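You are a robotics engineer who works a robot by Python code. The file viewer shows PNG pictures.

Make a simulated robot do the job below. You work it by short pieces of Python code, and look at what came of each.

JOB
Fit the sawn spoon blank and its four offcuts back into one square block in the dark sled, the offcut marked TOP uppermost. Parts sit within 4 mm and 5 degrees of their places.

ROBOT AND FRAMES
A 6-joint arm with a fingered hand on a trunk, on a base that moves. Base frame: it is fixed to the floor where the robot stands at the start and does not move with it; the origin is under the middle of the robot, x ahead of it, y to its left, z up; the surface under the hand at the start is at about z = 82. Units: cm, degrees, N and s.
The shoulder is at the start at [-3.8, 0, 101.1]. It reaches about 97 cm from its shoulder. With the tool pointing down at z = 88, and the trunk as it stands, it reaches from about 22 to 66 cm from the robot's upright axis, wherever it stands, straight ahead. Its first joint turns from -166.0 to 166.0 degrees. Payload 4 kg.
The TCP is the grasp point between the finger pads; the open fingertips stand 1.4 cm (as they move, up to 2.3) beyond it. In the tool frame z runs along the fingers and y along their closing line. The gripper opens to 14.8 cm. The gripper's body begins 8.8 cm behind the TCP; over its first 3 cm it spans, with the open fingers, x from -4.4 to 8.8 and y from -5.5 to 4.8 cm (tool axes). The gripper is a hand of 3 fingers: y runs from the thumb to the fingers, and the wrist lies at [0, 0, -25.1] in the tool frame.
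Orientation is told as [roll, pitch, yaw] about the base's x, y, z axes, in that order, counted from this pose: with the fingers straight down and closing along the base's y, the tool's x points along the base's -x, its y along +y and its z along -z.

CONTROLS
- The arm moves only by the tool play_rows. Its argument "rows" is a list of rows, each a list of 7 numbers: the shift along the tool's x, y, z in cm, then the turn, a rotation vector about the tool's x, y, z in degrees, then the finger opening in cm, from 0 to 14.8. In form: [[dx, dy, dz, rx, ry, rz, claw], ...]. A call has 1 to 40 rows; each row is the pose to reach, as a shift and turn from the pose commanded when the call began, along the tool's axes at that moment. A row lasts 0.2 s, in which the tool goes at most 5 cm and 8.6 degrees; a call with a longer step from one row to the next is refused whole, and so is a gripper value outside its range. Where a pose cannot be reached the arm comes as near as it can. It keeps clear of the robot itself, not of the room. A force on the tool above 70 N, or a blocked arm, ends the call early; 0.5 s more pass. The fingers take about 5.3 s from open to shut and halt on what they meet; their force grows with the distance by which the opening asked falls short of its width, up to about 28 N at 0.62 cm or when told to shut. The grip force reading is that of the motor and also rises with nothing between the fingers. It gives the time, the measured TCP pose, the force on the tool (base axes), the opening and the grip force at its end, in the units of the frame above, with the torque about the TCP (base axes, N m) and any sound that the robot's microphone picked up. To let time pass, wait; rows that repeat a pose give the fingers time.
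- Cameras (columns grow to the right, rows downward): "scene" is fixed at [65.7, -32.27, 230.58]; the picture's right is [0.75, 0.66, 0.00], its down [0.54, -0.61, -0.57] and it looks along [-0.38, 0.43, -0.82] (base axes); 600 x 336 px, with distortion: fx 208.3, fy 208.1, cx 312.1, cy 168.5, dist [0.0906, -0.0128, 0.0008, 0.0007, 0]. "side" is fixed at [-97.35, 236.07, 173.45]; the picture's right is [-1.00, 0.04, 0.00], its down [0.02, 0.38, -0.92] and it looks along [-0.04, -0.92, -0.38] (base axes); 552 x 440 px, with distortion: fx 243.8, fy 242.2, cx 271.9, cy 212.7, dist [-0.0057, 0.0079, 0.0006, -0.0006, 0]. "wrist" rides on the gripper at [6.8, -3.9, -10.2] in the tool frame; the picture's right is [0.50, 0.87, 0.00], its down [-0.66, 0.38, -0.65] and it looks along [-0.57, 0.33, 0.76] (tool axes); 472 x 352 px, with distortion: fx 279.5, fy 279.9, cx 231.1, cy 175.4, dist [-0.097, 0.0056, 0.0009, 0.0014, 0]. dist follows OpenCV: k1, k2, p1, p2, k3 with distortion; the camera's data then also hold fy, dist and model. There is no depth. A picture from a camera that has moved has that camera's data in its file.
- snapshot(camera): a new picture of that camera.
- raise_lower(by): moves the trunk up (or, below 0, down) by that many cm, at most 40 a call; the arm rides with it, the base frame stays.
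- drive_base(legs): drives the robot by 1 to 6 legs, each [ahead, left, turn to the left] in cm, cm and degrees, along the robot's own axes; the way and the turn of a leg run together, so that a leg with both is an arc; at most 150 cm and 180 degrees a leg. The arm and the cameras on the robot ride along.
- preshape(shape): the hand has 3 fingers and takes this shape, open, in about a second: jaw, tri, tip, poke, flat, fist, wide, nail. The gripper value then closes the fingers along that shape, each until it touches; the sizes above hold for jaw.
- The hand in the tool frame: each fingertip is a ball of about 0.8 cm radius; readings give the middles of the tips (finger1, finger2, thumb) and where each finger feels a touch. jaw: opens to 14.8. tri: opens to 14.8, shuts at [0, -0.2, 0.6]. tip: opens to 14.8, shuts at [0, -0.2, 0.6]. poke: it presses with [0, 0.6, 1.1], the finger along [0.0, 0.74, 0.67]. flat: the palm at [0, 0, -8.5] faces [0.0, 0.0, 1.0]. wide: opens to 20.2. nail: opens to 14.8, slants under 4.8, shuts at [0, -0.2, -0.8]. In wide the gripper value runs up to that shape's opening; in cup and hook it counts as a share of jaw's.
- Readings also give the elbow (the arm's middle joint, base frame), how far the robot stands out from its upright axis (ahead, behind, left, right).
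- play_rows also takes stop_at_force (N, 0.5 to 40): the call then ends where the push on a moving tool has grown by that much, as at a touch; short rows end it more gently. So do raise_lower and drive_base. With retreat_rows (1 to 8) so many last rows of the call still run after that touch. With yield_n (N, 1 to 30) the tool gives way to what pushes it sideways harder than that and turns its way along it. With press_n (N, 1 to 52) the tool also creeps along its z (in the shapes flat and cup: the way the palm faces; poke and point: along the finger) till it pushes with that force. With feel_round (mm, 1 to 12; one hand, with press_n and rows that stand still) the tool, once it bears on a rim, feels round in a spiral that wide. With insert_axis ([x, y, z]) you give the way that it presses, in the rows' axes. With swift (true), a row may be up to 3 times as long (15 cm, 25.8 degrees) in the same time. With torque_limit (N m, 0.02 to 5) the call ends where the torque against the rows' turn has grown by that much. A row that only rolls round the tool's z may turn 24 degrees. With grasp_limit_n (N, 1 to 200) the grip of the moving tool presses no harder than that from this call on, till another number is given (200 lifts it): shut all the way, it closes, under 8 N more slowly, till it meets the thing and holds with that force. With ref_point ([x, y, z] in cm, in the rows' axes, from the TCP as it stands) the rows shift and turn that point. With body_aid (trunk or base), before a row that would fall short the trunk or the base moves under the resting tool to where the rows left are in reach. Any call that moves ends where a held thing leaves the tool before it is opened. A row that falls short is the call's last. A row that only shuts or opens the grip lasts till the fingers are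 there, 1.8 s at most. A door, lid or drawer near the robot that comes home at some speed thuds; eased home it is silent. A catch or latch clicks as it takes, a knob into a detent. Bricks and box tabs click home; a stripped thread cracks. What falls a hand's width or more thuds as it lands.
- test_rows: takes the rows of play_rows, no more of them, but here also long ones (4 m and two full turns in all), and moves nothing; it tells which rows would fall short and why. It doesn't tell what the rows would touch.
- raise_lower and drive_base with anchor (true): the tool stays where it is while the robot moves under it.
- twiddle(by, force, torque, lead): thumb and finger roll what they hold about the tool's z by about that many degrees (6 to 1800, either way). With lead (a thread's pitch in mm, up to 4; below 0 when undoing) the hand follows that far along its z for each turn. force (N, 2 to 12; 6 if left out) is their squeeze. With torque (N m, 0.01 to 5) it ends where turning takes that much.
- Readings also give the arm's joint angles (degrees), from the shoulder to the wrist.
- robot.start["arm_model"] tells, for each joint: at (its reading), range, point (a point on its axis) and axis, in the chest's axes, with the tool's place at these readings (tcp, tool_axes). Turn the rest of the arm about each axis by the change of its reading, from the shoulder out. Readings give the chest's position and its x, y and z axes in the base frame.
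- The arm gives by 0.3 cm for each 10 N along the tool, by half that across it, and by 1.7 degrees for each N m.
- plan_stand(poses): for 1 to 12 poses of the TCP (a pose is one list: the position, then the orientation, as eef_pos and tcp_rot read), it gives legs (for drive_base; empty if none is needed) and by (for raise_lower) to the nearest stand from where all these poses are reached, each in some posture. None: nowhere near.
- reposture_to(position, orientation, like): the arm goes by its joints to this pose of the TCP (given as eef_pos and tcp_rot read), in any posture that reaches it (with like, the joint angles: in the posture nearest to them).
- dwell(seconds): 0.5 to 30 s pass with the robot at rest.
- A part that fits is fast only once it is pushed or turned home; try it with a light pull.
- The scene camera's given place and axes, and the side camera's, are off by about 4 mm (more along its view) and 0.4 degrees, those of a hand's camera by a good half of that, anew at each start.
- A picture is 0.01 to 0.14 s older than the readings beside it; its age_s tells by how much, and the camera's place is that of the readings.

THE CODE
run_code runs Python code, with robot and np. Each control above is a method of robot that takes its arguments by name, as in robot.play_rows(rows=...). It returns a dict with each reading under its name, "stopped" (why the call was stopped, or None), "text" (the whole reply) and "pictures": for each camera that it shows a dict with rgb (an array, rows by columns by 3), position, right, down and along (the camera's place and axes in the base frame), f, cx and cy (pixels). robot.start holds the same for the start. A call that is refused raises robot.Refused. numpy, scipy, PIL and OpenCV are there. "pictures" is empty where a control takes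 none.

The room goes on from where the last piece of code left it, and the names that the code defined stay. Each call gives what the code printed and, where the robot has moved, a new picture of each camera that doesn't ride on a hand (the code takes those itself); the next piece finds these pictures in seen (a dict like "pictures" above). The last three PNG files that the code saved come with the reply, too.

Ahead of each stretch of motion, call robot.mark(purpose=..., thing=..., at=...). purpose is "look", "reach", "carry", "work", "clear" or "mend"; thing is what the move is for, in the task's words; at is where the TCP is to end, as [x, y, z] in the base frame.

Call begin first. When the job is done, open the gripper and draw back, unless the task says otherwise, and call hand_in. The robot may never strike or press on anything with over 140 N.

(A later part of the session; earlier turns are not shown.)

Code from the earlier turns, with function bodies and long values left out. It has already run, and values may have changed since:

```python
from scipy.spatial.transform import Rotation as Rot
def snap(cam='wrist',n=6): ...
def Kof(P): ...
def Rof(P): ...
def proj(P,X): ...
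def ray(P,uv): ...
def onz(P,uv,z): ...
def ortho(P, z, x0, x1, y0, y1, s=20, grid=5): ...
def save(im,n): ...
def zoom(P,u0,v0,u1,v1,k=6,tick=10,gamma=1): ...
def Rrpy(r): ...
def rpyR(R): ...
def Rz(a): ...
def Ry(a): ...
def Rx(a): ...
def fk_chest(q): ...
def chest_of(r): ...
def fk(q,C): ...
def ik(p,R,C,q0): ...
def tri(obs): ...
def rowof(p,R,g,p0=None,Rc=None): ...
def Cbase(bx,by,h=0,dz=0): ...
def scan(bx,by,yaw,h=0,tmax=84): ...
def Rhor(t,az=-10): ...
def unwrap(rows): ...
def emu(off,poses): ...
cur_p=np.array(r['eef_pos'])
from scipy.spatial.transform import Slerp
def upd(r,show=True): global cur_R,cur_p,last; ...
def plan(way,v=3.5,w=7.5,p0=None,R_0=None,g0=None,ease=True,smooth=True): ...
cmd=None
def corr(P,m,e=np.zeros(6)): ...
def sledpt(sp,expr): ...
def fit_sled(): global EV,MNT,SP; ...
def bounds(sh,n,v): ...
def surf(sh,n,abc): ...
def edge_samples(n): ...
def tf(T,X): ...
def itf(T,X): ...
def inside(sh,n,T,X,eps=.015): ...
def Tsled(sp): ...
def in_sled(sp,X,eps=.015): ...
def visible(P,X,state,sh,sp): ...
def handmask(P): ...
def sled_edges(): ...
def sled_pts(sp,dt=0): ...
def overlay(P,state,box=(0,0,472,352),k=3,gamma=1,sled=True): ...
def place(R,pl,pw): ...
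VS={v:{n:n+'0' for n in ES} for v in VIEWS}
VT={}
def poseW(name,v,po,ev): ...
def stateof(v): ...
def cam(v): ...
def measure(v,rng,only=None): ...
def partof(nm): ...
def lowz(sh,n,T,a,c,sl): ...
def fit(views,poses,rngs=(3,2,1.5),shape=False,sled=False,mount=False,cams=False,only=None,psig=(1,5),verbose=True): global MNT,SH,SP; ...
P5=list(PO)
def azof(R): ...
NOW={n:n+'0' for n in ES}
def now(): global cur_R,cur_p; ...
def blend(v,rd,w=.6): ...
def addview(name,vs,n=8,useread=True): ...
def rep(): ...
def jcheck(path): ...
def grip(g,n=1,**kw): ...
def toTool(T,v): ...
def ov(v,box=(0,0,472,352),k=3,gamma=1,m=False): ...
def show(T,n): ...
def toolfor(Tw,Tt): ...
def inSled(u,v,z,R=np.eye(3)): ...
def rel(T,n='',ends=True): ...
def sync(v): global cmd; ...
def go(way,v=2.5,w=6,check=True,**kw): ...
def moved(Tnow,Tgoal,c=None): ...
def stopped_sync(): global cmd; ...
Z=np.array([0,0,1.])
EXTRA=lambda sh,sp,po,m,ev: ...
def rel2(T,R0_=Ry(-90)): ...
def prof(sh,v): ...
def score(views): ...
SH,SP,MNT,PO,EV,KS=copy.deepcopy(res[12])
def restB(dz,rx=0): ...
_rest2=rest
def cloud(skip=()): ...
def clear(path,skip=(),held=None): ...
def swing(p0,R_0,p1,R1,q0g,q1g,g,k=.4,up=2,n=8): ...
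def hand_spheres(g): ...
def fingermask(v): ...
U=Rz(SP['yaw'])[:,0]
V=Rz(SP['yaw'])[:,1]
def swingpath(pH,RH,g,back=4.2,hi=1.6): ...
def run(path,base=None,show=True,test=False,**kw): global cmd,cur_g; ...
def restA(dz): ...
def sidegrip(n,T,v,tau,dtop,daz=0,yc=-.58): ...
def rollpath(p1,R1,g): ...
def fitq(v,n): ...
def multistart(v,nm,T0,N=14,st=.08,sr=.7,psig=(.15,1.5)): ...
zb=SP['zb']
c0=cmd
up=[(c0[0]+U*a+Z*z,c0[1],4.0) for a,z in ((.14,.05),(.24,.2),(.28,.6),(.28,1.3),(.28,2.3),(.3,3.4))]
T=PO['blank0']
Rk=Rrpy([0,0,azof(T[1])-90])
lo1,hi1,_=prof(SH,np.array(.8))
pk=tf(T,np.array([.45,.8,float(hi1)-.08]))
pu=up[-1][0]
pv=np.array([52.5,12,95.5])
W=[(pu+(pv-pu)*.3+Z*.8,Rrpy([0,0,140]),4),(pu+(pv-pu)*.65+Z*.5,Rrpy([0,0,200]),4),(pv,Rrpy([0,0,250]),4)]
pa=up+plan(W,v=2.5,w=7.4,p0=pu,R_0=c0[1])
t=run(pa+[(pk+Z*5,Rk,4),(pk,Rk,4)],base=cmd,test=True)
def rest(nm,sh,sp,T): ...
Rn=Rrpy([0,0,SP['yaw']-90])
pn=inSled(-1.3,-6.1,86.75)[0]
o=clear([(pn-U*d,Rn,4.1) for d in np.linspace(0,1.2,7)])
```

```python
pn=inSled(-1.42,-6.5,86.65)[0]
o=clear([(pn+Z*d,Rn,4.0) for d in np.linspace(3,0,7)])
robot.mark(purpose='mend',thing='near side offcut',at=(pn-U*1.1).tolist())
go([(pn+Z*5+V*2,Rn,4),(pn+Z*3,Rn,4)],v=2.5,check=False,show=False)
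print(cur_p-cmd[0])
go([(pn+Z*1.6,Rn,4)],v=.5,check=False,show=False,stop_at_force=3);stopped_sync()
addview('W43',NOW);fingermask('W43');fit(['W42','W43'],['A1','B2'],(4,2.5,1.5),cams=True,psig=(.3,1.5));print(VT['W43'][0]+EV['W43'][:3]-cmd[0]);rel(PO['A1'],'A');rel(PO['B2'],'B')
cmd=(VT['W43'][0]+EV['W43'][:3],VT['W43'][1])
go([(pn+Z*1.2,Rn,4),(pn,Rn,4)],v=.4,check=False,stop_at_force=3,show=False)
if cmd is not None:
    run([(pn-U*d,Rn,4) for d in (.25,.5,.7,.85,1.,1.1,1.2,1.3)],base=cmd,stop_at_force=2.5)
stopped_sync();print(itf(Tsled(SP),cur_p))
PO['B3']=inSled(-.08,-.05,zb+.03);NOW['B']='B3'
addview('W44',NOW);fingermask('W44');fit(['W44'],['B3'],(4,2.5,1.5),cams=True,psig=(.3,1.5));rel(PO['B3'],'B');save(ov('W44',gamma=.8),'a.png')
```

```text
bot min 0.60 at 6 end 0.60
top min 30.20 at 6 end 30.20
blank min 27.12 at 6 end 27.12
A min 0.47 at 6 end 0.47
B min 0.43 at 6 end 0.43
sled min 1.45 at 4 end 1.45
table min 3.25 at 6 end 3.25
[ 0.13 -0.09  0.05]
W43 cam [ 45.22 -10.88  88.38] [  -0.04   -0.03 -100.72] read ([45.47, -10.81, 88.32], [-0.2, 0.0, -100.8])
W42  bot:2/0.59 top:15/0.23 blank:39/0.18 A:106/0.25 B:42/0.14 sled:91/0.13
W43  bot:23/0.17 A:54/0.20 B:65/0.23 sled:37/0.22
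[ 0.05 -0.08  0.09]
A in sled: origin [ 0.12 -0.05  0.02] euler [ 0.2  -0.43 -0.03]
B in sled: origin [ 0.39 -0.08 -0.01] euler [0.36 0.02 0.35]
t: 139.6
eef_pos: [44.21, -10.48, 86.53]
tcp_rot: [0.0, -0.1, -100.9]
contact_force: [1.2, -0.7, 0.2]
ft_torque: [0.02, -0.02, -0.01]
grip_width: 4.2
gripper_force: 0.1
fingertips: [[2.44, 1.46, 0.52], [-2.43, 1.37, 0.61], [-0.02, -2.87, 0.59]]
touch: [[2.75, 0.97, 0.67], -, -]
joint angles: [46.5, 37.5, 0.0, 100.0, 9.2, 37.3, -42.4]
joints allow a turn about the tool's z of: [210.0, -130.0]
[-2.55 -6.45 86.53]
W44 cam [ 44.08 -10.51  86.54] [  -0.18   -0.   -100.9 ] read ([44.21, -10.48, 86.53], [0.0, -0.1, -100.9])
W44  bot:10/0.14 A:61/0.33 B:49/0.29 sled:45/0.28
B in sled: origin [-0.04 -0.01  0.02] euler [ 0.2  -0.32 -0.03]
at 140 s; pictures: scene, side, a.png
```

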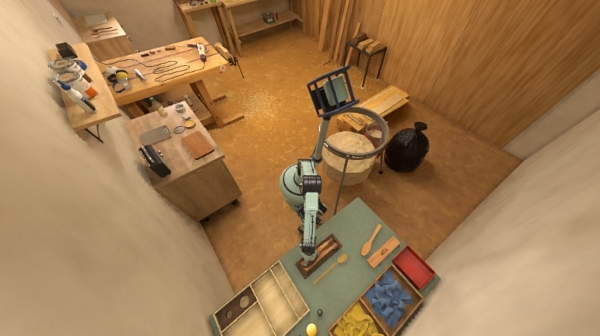

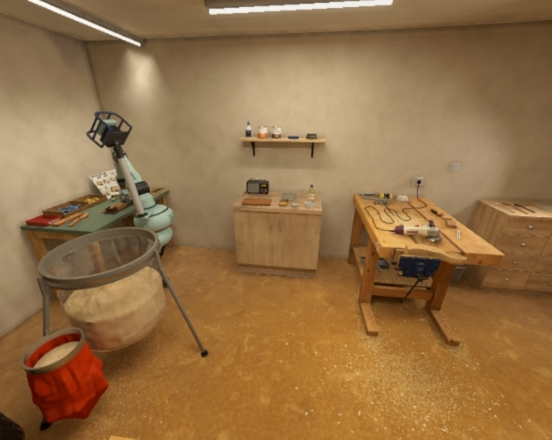

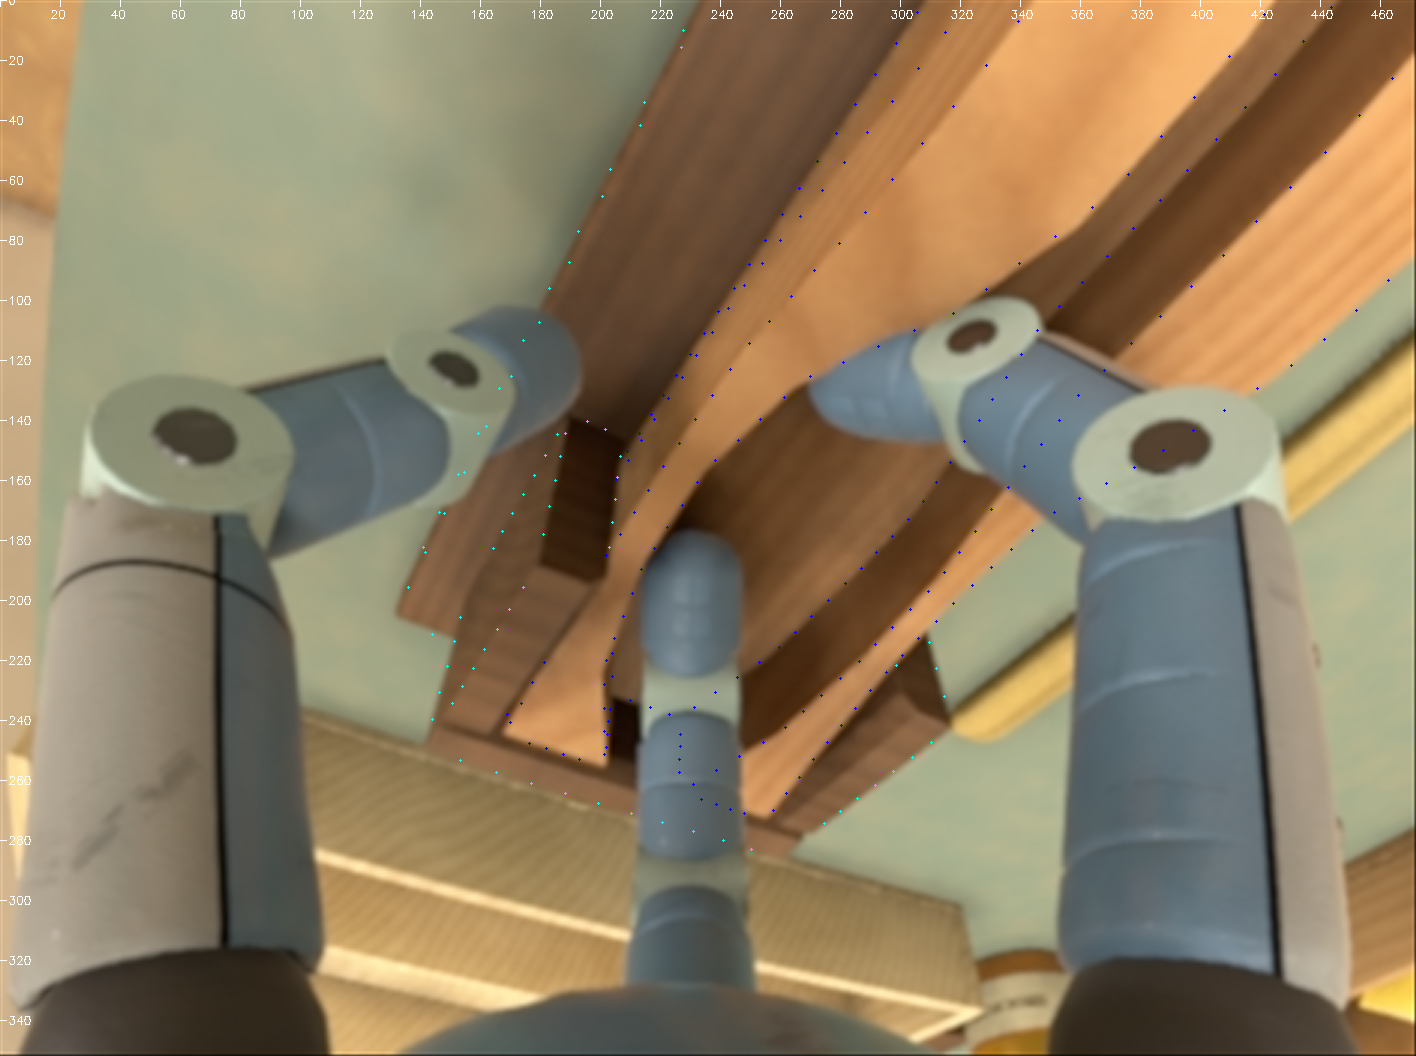

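```python
c0=cmd
run([(c0[0]-U*d,Rn,4) for d in (.08,.16)],base=cmd,show=False);print(last['contact_force'])
c0=cmd
robot.mark(purpose='clear',thing='near side offcut',at=(c0[0]+U*.8+Z*3.6).tolist())
run([(c0[0]+U*a+Z*z,Rn,4) for a,z in ((.25,0),(.55,0),(.8,.1),(.85,.6),(.85,1.4),(.85,2.4),(.85,3.6))],base=cmd,show=False)
robot.mark(purpose='reach',thing='spoon blank',at=pk.tolist())
go([([46.5,-7,92.5],Rn,4),([51.5,7,94],Rrpy([0,0,-97]),4)],v=2.5,check=False)
PO['B3x']=PO['B3'];VS['W44']['B']='B3x'
addview('W45',NOW);fingermask('W45');fit(['W42','W43','W45'],['A1','B3'],(3,2,1.5),cams=True,psig=(.3,1.5));rel(PO['A1'],'A');rel(PO['B3'],'B');save(ov('W45',gamma=.8),'a.png')
```

```text
[3.5, -0.4, 0.2]
t: 144.5
eef_pos: [51.32, 6.97, 94.13]
tcp_rot: [0.1, -0.3, -97.3]
contact_force: [0.0, 1.0, -0.2]
ft_torque: [0.0, -0.02, 0.0]
grip_width: 4.15
gripper_force: 0.0
fingertips: [[2.33, 1.37, 0.62], [-2.43, 1.37, 0.61], [-0.02, -2.87, 0.59]]
joint angles: [25.7, 23.0, 0.0, 108.6, 4.9, 41.1, -21.5]
joints allow a turn about the tool's z of: [190.0, -150.0]
W45 cam [51.48  6.98 94.01] [  0.25  -0.34 -97.31] read ([51.32, 6.97, 94.13], [0.1, -0.3, -97.3])
W42  bot:2/0.56 top:15/0.23 blank:39/0.18 A:103/0.24 B:42/0.13 sled:91/0.14
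W43  bot:23/0.16 A:54/0.22 B:64/0.24 sled:37/0.26
W45  bot:1/0.50 blank:17/0.38 A:139/0.19 B:24/0.11 sled:66/0.14
A in sled: origin [ 0.12 -0.03  0.04] euler [ 0.35 -0.56  0.  ]
B in sled: origin [-0.06 -0.09  0.03] euler [ 0.   -0.09 -0.1 ]
at 145 s; pictures: scene, side, a.png
```

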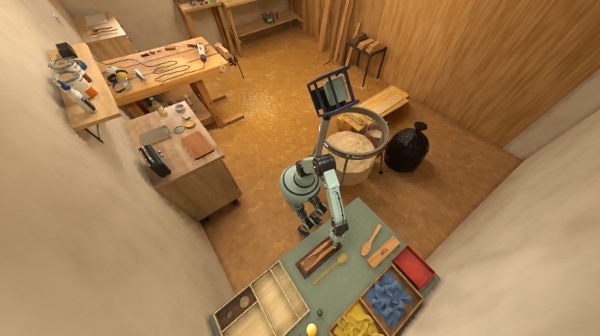

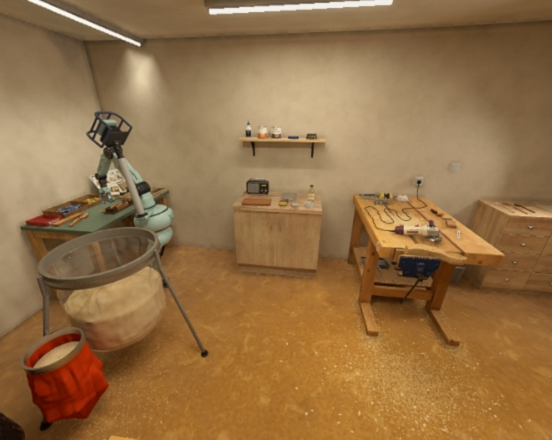

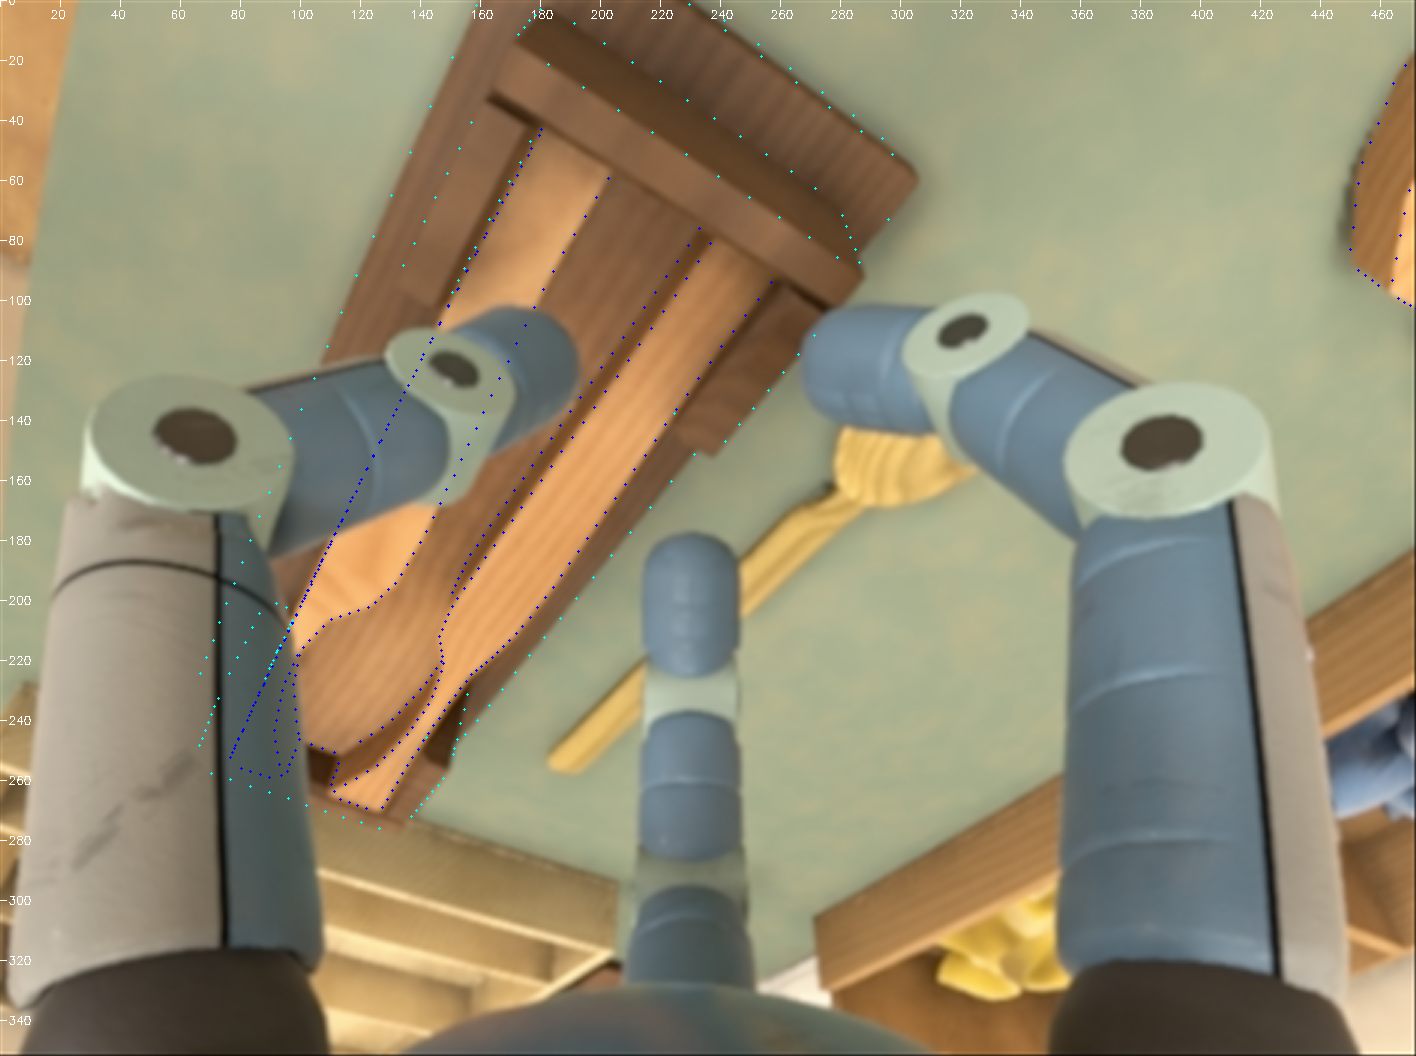

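```python
go([(pk+Z*6+[-1.5,-2,0],Rk,4),(pk+Z*4,Rk,4)],v=2.5);print(cmd[0])
addview('W46',NOW);fingermask('W46');fit(['W46'],[],(4,2.5),cams=True,verbose=False)
VA=['W0','W2','W3','W13','W14','W15','W19','W20','W26','W27','W32','W41','W42','W43','W45','W46'];PA=P5+['bot1','B@a','Br','Ar','B1','B2','B3','A1']
sd=fit(VA,PA,(2.5,1.6),True,True,True,True,verbose=False);rep();[rel(PO[n],n) for n in('bot1','A1','B3')];print(EV['W46']);show(PO['blank0'],'blank0');show(PO['top0'],'top0')
save(ov('W46'),'a.png')
```

```text
joints min [  0.  23.   0.  78.   0.  41. -22.] max [ 26.  43.   0. 109.   5.  51.  -4.] step [3.2 2.4 0.  3.4 0.7 1.1 2.5] rows 12
t: 147.3
eef_pos: [68.71, 27.18, 89.06]
tcp_rot: [0.2, 0.1, -86.4]
contact_force: [0.1, -0.1, 0.1]
ft_torque: [-0.01, 0.01, -0.02]
grip_width: 4.15
gripper_force: 0.1
fingertips: [[2.33, 1.37, 0.62], [-2.43, 1.37, 0.61], [-0.02, -2.87, 0.59]]
joint angles: [0.3, 42.9, 0.0, 78.1, 0.1, 51.0, -3.5]
joints allow a turn about the tool's z of: [170.0, -160.0]
[68.66 27.11 89.01]
W46 cam [68.59 27.   89.11] [  0.2    0.07 -86.49] read ([68.71, 27.18, 89.06], [0.2, 0.1, -86.4])
{'L': array([26.01]), 'W': array([5.79]), 'H': array([5.41]), 'k': array([0.04]), 'lo': array([2.26, 1.52, 1.07, 1.  , 1.05, 1.73, 2.26, 2.27, 1.98, 1.59, 1.19, 0.96, 1.  ]), 'T': array([1.9 , 2.07, 2.08, 1.95, 1.92, 1.89, 1.82, 1.82, 1.83, 1.87, 1.92, 1.92, 1.9 ]), 'p': array([0.69, 1.81, 2.19, 2.24, 1.82, 0.99, 0.71, 0.74, 0.84, 0.97, 1.11, 1.18, 1.16])}
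{'cx': 47.92, 'cy': -4.61, 'yaw': -10.69, 'z0': 81.99, 'zb': 83.34, 'zt': 87.55, 'bw': 5.46, 'bl': 15.97, 'iw': 3.02, 'il': 13.12, 't': 1.14, 'vc': 8.53, 'c': 0.18, 'ch': 0.36}
[ 0.03  0.1   0.01  0.09 -0.03  0.21]
bot1 in sled: origin [ 0.13 -0.04  0.03] euler [-0.02  0.18 -0.02]
A1 in sled: origin [ 0.14 -0.09  0.04] euler [ 0.27 -0.42  0.06]
B3 in sled: origin [-0.11 -0.08  0.04] euler [-0.    0.19 -0.03]
[-0.04  0.03  0.01  0.01  0.01 -0.05]
blank0 centre [68.27 26.31 83.5 ] origin [68.31 26.33 81.  ] euler [ 0.19 -0.83  3.83]
top0 centre [78.2  25.03 83.58] origin [78.25 25.03 79.08] euler [  0.17  -0.58 -11.09]
at 147 s; pictures: scene, side, a.png
```

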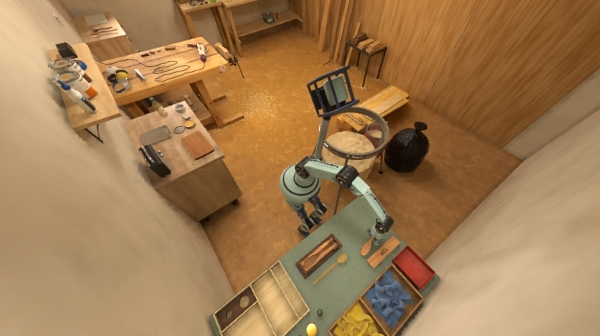

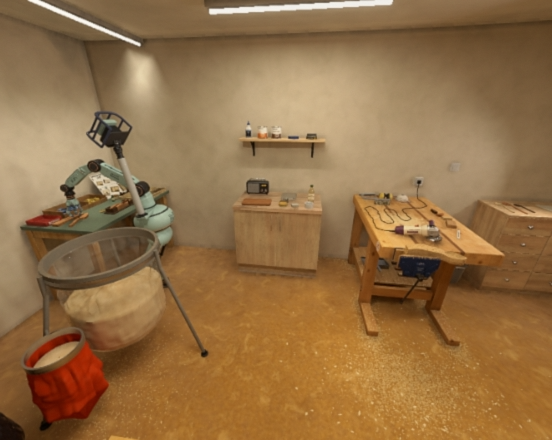

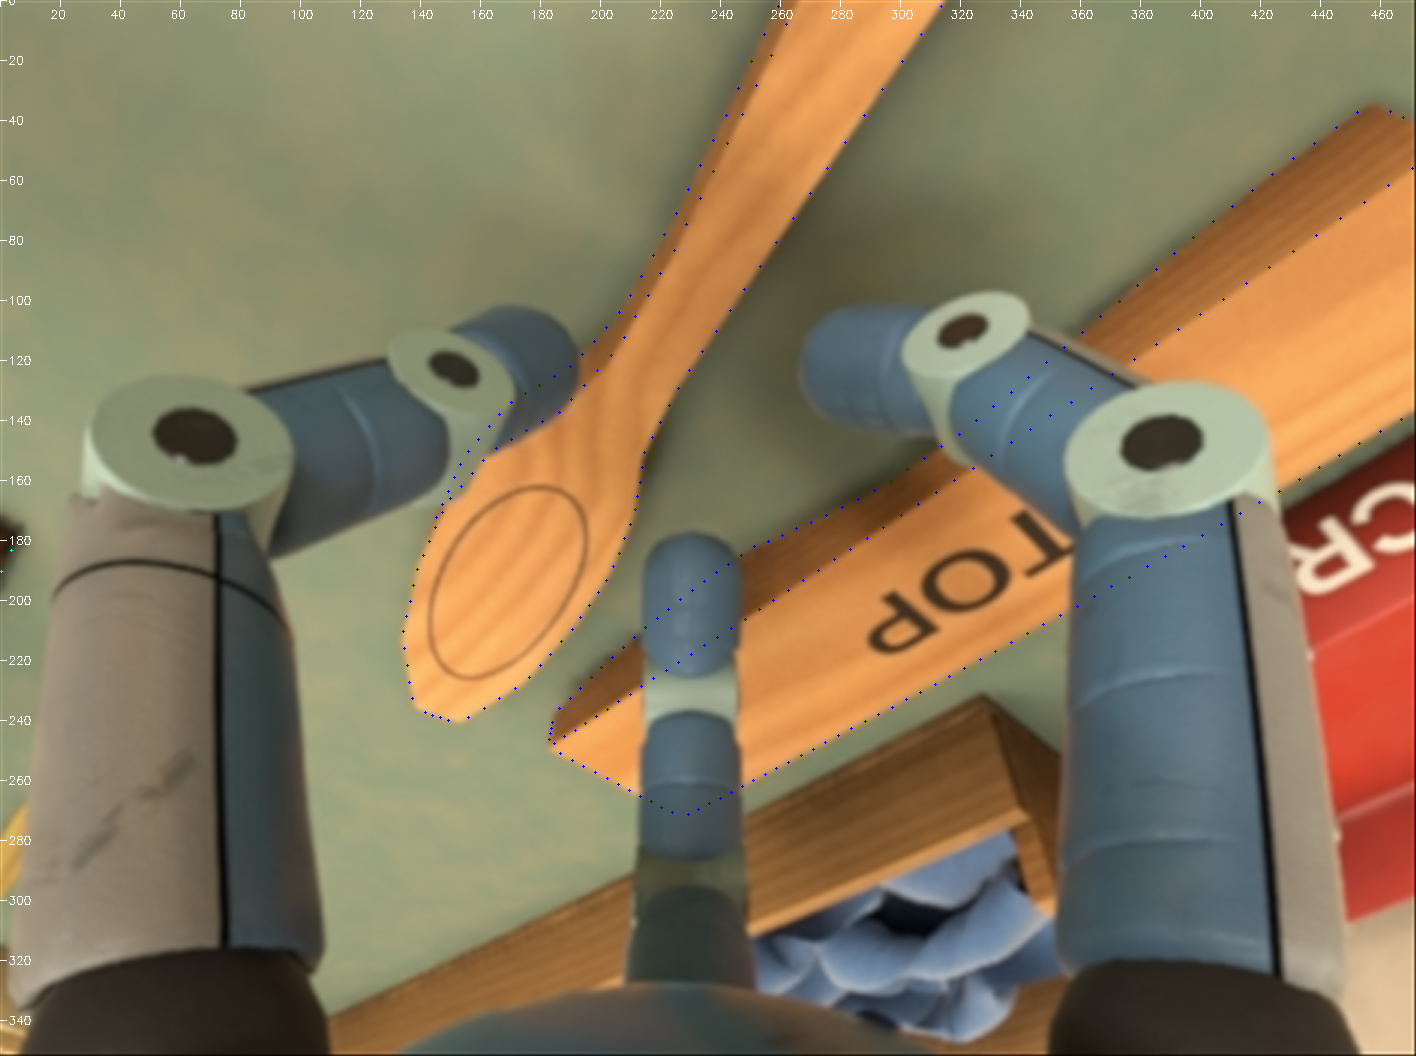

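```python
T=PO['blank0'];Rk=Rrpy([0,0,azof(T[1])-90]);lo1,hi1,_=prof(SH,np.array(.8))
pk=tf(T,np.array([.45,.8,float(hi1)-.06]));print(pk)
cmd=(VT['W46'][0]+EV['W46'][:3],VT['W46'][1])
go([(pk,Rk,4)],v=.5,stop_at_force=4,check=False,show=False);stopped_sync();print(cur_p)
grip(1.3,1)
addview('W47',NOW);fingermask('W47')
PO['blank@a']=toTool(PO['blank0'],'W47');NOW['blank']='blank@a';VS['W47']=dict(NOW)
fit(['W47'],['blank@a'],(8,4,2,1.5),only=['blank'],psig=(.3,2));show(stateof('W47')['blank'],'blank');show(PO['blank@a'],'blank@a');save(ov('W47'),'b.png')
print(tf(PO['blank@a'],surf(SH,'blank',np.array([[0,.53,1],[1,.53,1],[0,.53,0],[1,.53,0.]]))))
```

```text
[68.65 27.14 85.03]
[68.65 27.23 84.91]
t: 150.8
eef_pos: [68.63, 27.21, 84.93]
tcp_rot: [-0.1, -0.1, -85.9]
contact_force: [0.3, 0.0, -0.2]
mean force: [-0.06, -0.26, 0.03]
ft_torque: [0.01, 0.0, -0.01]
grip_width: 2.17
gripper_force: 11.8
fingertips: [[0.7, 0.83, 0.29], [-0.65, 0.77, 0.26], [0.03, -1.79, 0.46]]
touch: [[0.58, 0.29, 0.2], [-0.6, 0.15, 0.26], [0.02, -1.13, 0.52]]
joint angles: [0.2, 46.9, 0.0, 77.7, -0.1, 47.6, -3.8]
joints allow a turn about the tool's z of: [170.0, -160.0]
W47 cam [68.58 27.1  85.05] [ -0.1    0.05 -86.04] read ([68.63, 27.21, 84.93], [-0.1, -0.1, -85.9])
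W47  blank:84/0.15
blank centre [68.22 26.27 83.54] origin [68.37 26.28 81.04] euler [ 0.09 -3.57  3.19]
blank@a centre [-0.87 -0.45  1.44] origin [-0.86 -0.29  3.94] euler [-179.87    3.67   90.86]
[[-0.08 -1.26 -0.09]
 [-0.1   0.18 -0.19]
 [-0.07 -1.14  1.72]
 [-0.1   0.29  1.63]]
at 151 s; pictures: scene, side, b.png
```

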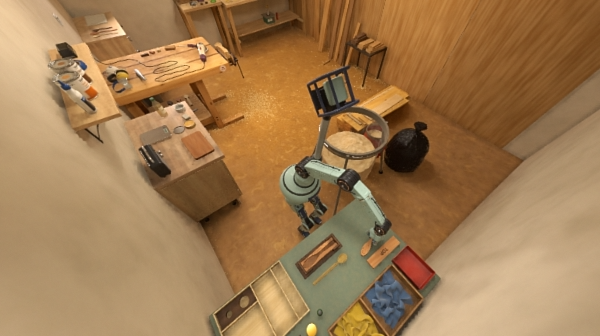

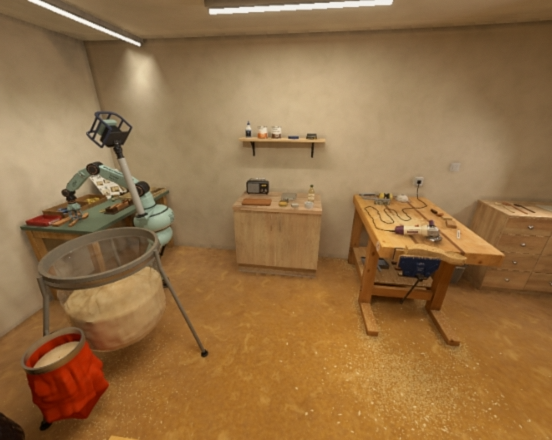

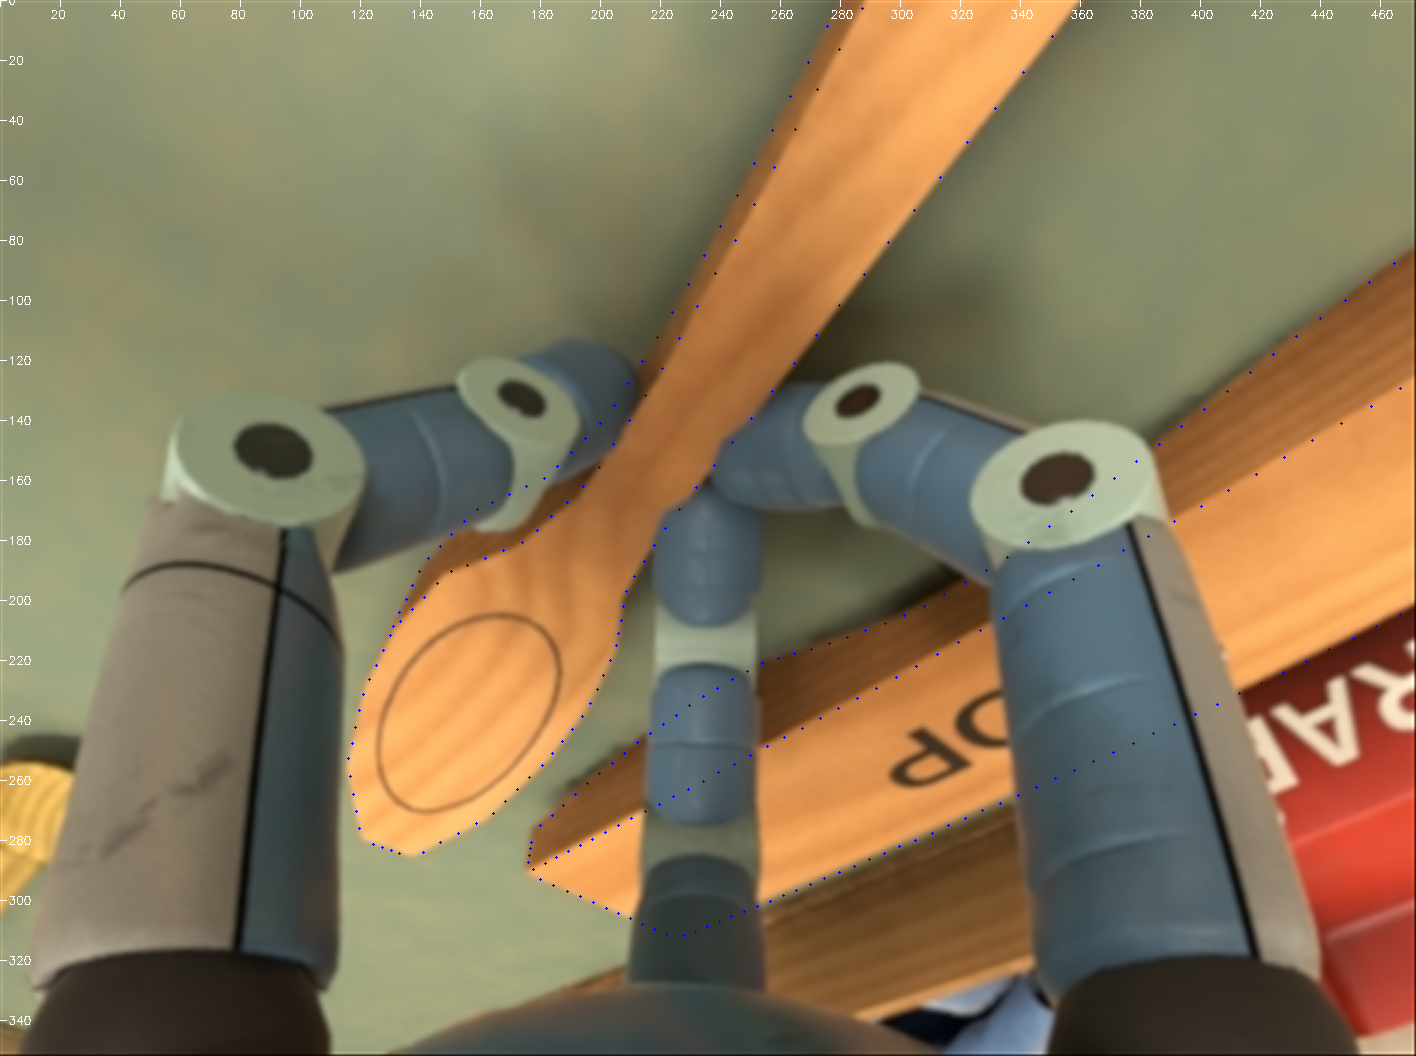

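```python
robot.mark(purpose='carry',thing='spoon blank',at=inSled(.45,.8,88.8)[0].tolist())
sync('W47')
go([(cmd[0]+Z*2.2,cmd[1],1.3)],v=.6,check=False)
PO['blank@b']=PO['blank@a'];NOW['blank']='blank@b'
addview('W48',NOW);fingermask('W48')
fit(['W48'],['blank@b'],(8,4,2,1.5),only=['blank'],psig=(.3,3));show(PO['blank@b'],'blank@b');save(ov('W48'),'b.png')
```

```text
t: 152.1
eef_pos: [68.81, 27.15, 87.26]
tcp_rot: [-0.1, -0.1, -85.9]
contact_force: [-0.4, 0.0, -1.4]
ft_torque: [0.03, -0.02, -0.02]
grip_width: 1.88
gripper_force: 12.2
fingertips: [[0.6, 0.69, 0.17], [-0.76, 0.73, 0.24], [0.01, -1.79, 0.65]]
touch: [[0.49, 0.26, 0.37], [-0.45, 0.31, 0.29], [-0.08, -1.25, 0.49]]
joint angles: [0.2, 44.8, 0.0, 77.8, -0.1, 49.6, -3.9]
joints allow a turn about the tool's z of: [170.0, -160.0]
W48 cam [68.6  27.18 87.1 ] [ -0.08   0.03 -85.89] read ([68.81, 27.15, 87.26], [-0.1, -0.1, -85.9])
W48  blank:85/0.15
blank@b centre [-0.81 -0.47  1.57] origin [-0.63 -0.28  4.06] euler [-175.85    4.24   90.87]
at 152 s; pictures: scene, side, b.png
```

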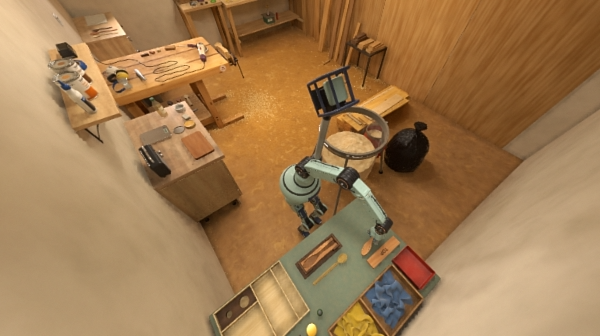

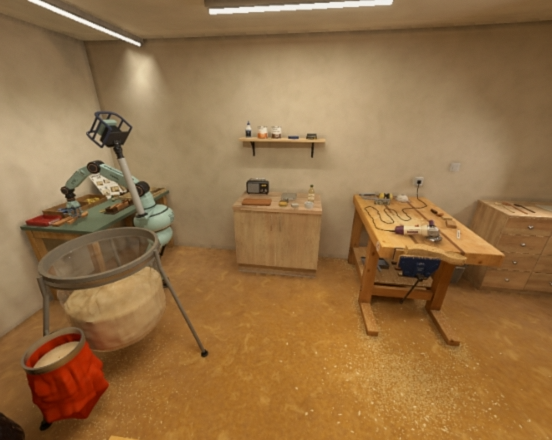

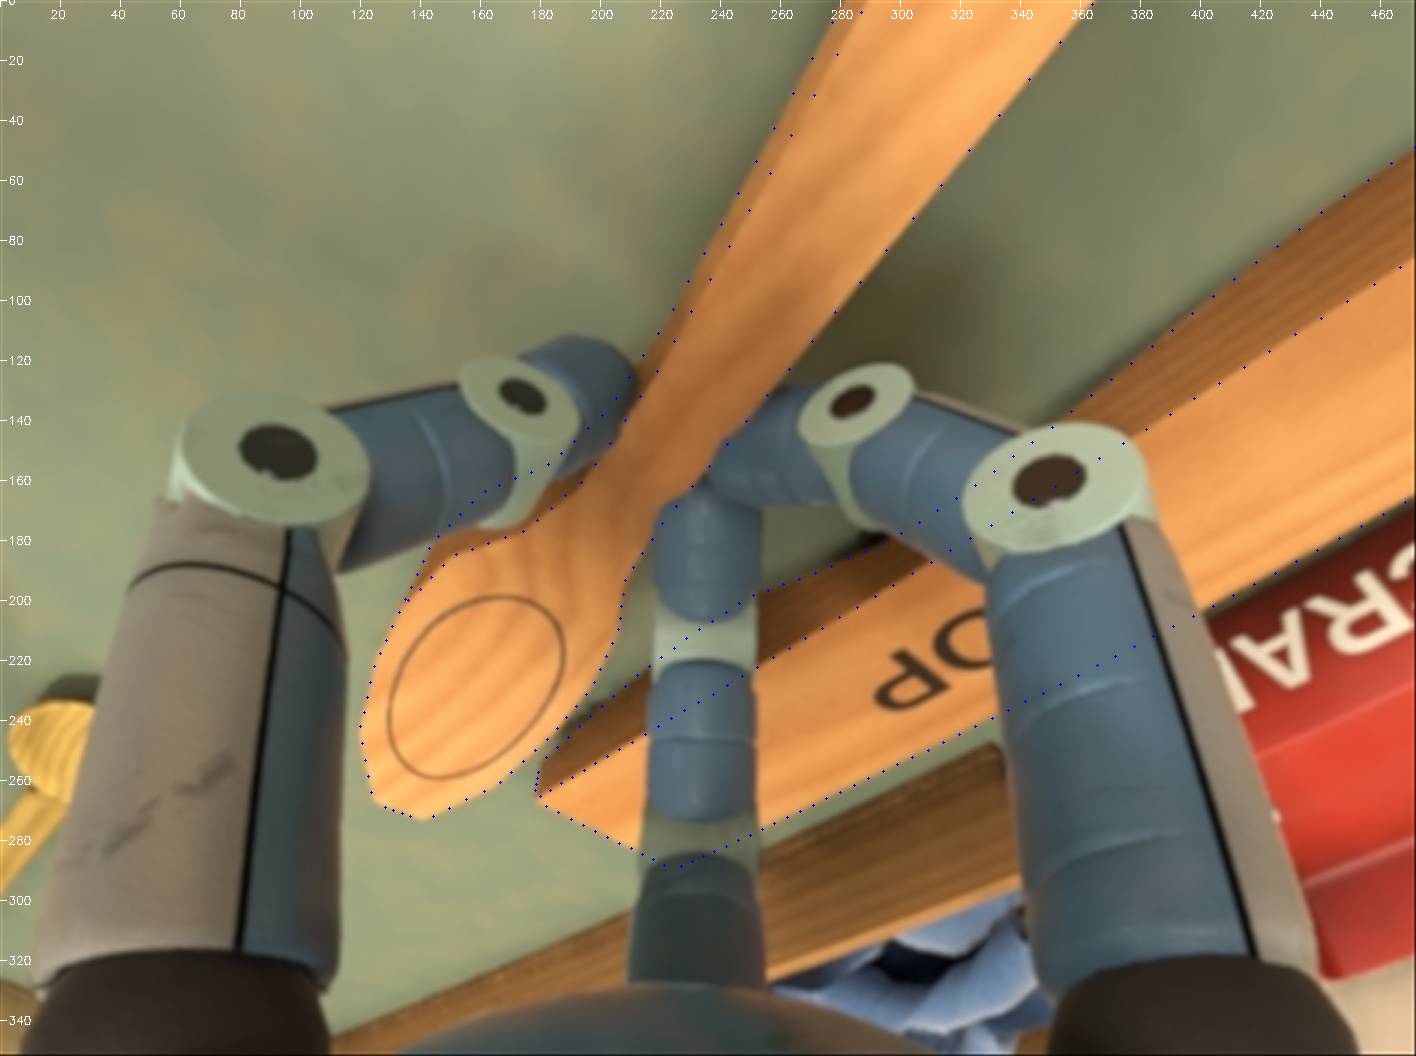

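```python
zb=SP['zb']
p1,R1=toolfor(inSled(.02,-.05,zb+4.3),PO['blank@b']);print(p1,rpyR(R1))
sl=Slerp([0,1],Rot.from_matrix([cmd[1],R1]))
pa=plan([(cmd[0]+[-1.5,-2,3.5],sl(.15).as_matrix(),1.3),([60,16,93.5],sl(.6).as_matrix(),1.3),(p1+[1.5,2.5,1.3],R1,1.3),(p1,R1,1.3)],v=1.8,w=4,p0=cmd[0],R_0=cmd[1])
jcheck(pa);o=clear(pa,held='blank@b');t=run(pa,base=cmd,test=True);print(t)
if t.startswith('every') and min(o['held-sled'])>.9:
    run(pa,base=cmd);print(cmd[0],rpyR(cmd[1]))
    PO['blank@c']=PO['blank@b'];NOW['blank']='blank@c'
    addview('W49',NOW);fingermask('W49')
    multistart('W49','blank@c',PO['blank@b'],N=8,st=.05,sr=.6)
    sd=fit(['W49'],['blank@c'],(3,2,1.5),cams=True,psig=(.15,1.5));rel(stateof('W49')['blank']);show(PO['blank@c'],'blank@c');print([round(float(sd[('blank@c',i)]),2) for i in range(6)],EV['W49']);save(ov('W49',gamma=.9),'a.png')
```

```text
[48.66 -3.85 91.61] [ -4.3   -4.09 -99.82]
joints min [  0.  29.   0.  78.  -2.  45. -24.] max [ 35.  45.   0. 100.  -0.  52.  -3.] step [2.1 2.  0.  2.4 0.2 1.1 1.7] rows 22
bot min 4.42 at 21 end 4.42
top min 5.72 at 0 end 25.35
A min 2.57 at 21 end 2.57
B min 2.87 at 21 end 2.87
sled min 4.11 at 17 end 6.63
table min 4.53 at 0 end 8.05
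held-bot min 4.03 at 21 end 4.03
held-top min 2.91 at 0 end 22.43
held-A min 2.18 at 21 end 2.18
held-B min 2.13 at 21 end 2.13
held-sled min 1.24 at 21 end 1.24
held-table min 2.19 at 0 end 6.61
every row is in reach
t: 156.9
eef_pos: [48.85, -3.81, 91.59]
tcp_rot: [-4.5, -4.2, -99.5]
contact_force: [-0.5, -0.7, -0.9]
ft_torque: [0.02, 0.0, -0.01]
grip_width: 1.87
gripper_force: 11.9
fingertips: [[0.6, 0.69, 0.17], [-0.76, 0.73, 0.24], [0.01, -1.79, 0.65]]
touch: [[0.51, 0.31, 0.29], [-0.47, 0.33, 0.3], [0.07, -1.27, 0.48]]
joint angles: [35.3, 31.4, 0.0, 99.4, -1.8, 45.0, -23.8]
joints allow a turn about the tool's z of: [190.0, -150.0]
[48.66 -3.85 91.61] [ -4.3   -4.09 -99.82]
W49 cam [48.8  -3.9  91.74] [ -4.52  -4.16 -99.58] read ([48.85, -3.81, 91.59], [-4.5, -4.2, -99.5])
61.0 in sled: origin [0.17 0.08 4.37] euler [0.22 0.38 0.47]
60.5 in sled: origin [0.16 0.09 4.36] euler [0.15 0.49 0.44]
60.4 in sled: origin [0.16 0.1  4.37] euler [0.19 0.37 0.45]
60.3 in sled: origin [0.16 0.11 4.38] euler [0.22 0.37 0.46]
60.3 in sled: origin [0.16 0.1  4.37] euler [0.21 0.41 0.47]
W49  blank:75/0.11 A:15/0.06 B:32/0.15 sled:26/0.09
 in sled: origin [0.1  0.12 4.35] euler [0.21 0.46 0.46]
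blank@c centre [-0.69 -0.48  1.53] origin [-0.5  -0.3   4.01] euler [-175.55    4.04   90.67]
[0.05, 0.01, 0.04, 0.33, 0.16, 0.06] [-0.04  0.01 -0.03 -0.01 -0.04  0.  ]
at 157 s; pictures: scene, side, a.png
```

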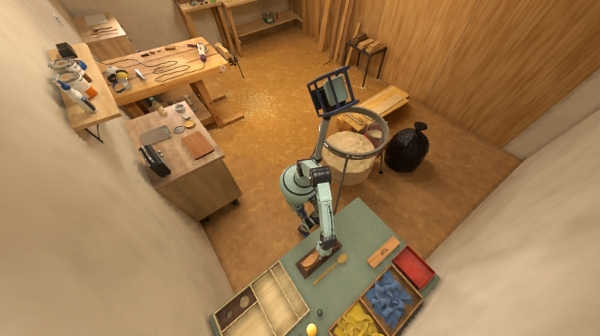

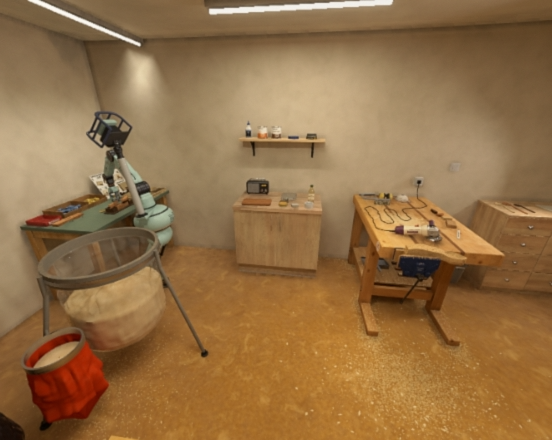

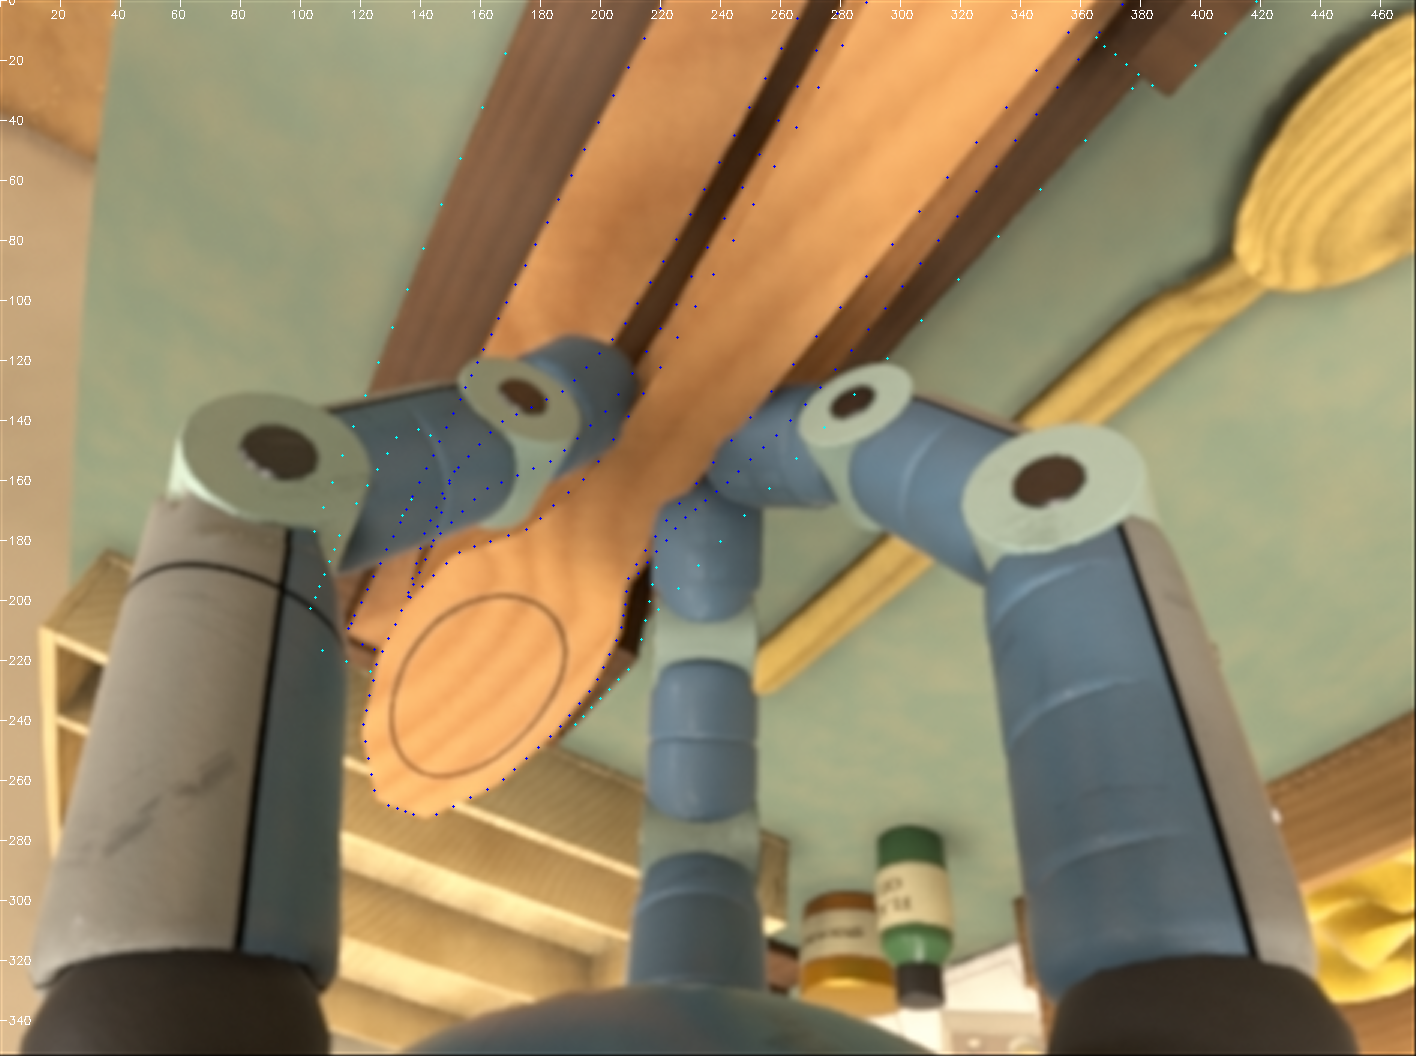

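```python
Tn=stateof('W49')['blank']
a=moved(Tn,inSled(.02,-.03,zb+3.7));b=moved(Tn,inSled(.02,-.03,zb+2.5))
pa=plan([(*a,1.3),(*b,1.3)],v=.25,p0=cmd[0],R_0=cmd[1],ease=False,smooth=False)
run(pa,base=cmd,stop_at_force=3);stopped_sync()
PO['blank@d']=PO['blank@c'];NOW['blank']='blank@d'
addview('W50',NOW);fingermask('W50')
fit(['W50'],[],(4,2.5),cams=True,only=['A','B','sled'],verbose=False)
multistart('W50','blank@d',PO['blank@c'],N=6,st=.05,sr=.5)
sd=fit(['W50'],['blank@d'],(3,2,1.5),cams=True,psig=(.15,1.5));rel(stateof('W50')['blank']);show(PO['blank@d'],'blank@d');save(ov('W50',(90,0,400,300),4.3,.9),'a.png')
S50=snap('scene',8);save(ortho(S50,87.5,36,58,-25,15,28),'b.png')
```

```text
t: 158.9
eef_pos: [48.68, -4.12, 89.76]
tcp_rot: [-4.2, -4.6, -100.2]
contact_force: [-0.5, -0.5, -2.2]
ft_torque: [0.03, 0.01, -0.01]
grip_width: 1.87
gripper_force: 11.8
fingertips: [[0.6, 0.69, 0.17], [-0.76, 0.73, 0.24], [0.01, -1.79, 0.65]]
touch: [[0.57, 0.29, 0.4], [-0.52, 0.3, 0.35], [0.03, -1.29, 0.48]]
joint angles: [35.4, 33.0, 0.0, 100.2, -2.0, 42.3, -23.0]
joints allow a turn about the tool's z of: [190.0, -150.0]
W50 cam [48.47 -4.12 89.8 ] [  -4.21   -4.49 -100.07] read ([48.68, -4.12, 89.76], [-4.2, -4.6, -100.2])
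57.6 in sled: origin [ 0.   -0.25  2.6 ] euler [-0.03  0.09 -0.15]
57.0 in sled: origin [ 0.   -0.24  2.6 ] euler [-0.03  0.07 -0.15]
56.6 in sled: origin [ 0.01 -0.28  2.57] euler [-0.08  0.14 -0.18]
56.0 in sled: origin [ 0.   -0.23  2.6 ] euler [-0.06  0.09 -0.16]
56.0 in sled: origin [ 0.   -0.23  2.59] euler [-0.07  0.12 -0.17]
W50  blank:72/0.16 A:14/0.24 B:31/0.12 sled:24/0.12
 in sled: origin [ 0.01 -0.28  2.58] euler [-0.05  0.07 -0.17]
blank@d centre [-0.76 -0.47  1.54] origin [-0.56 -0.29  4.03] euler [-175.43    4.05   90.7 ]
at 159 s; pictures: scene, side, a.png, b.png
```

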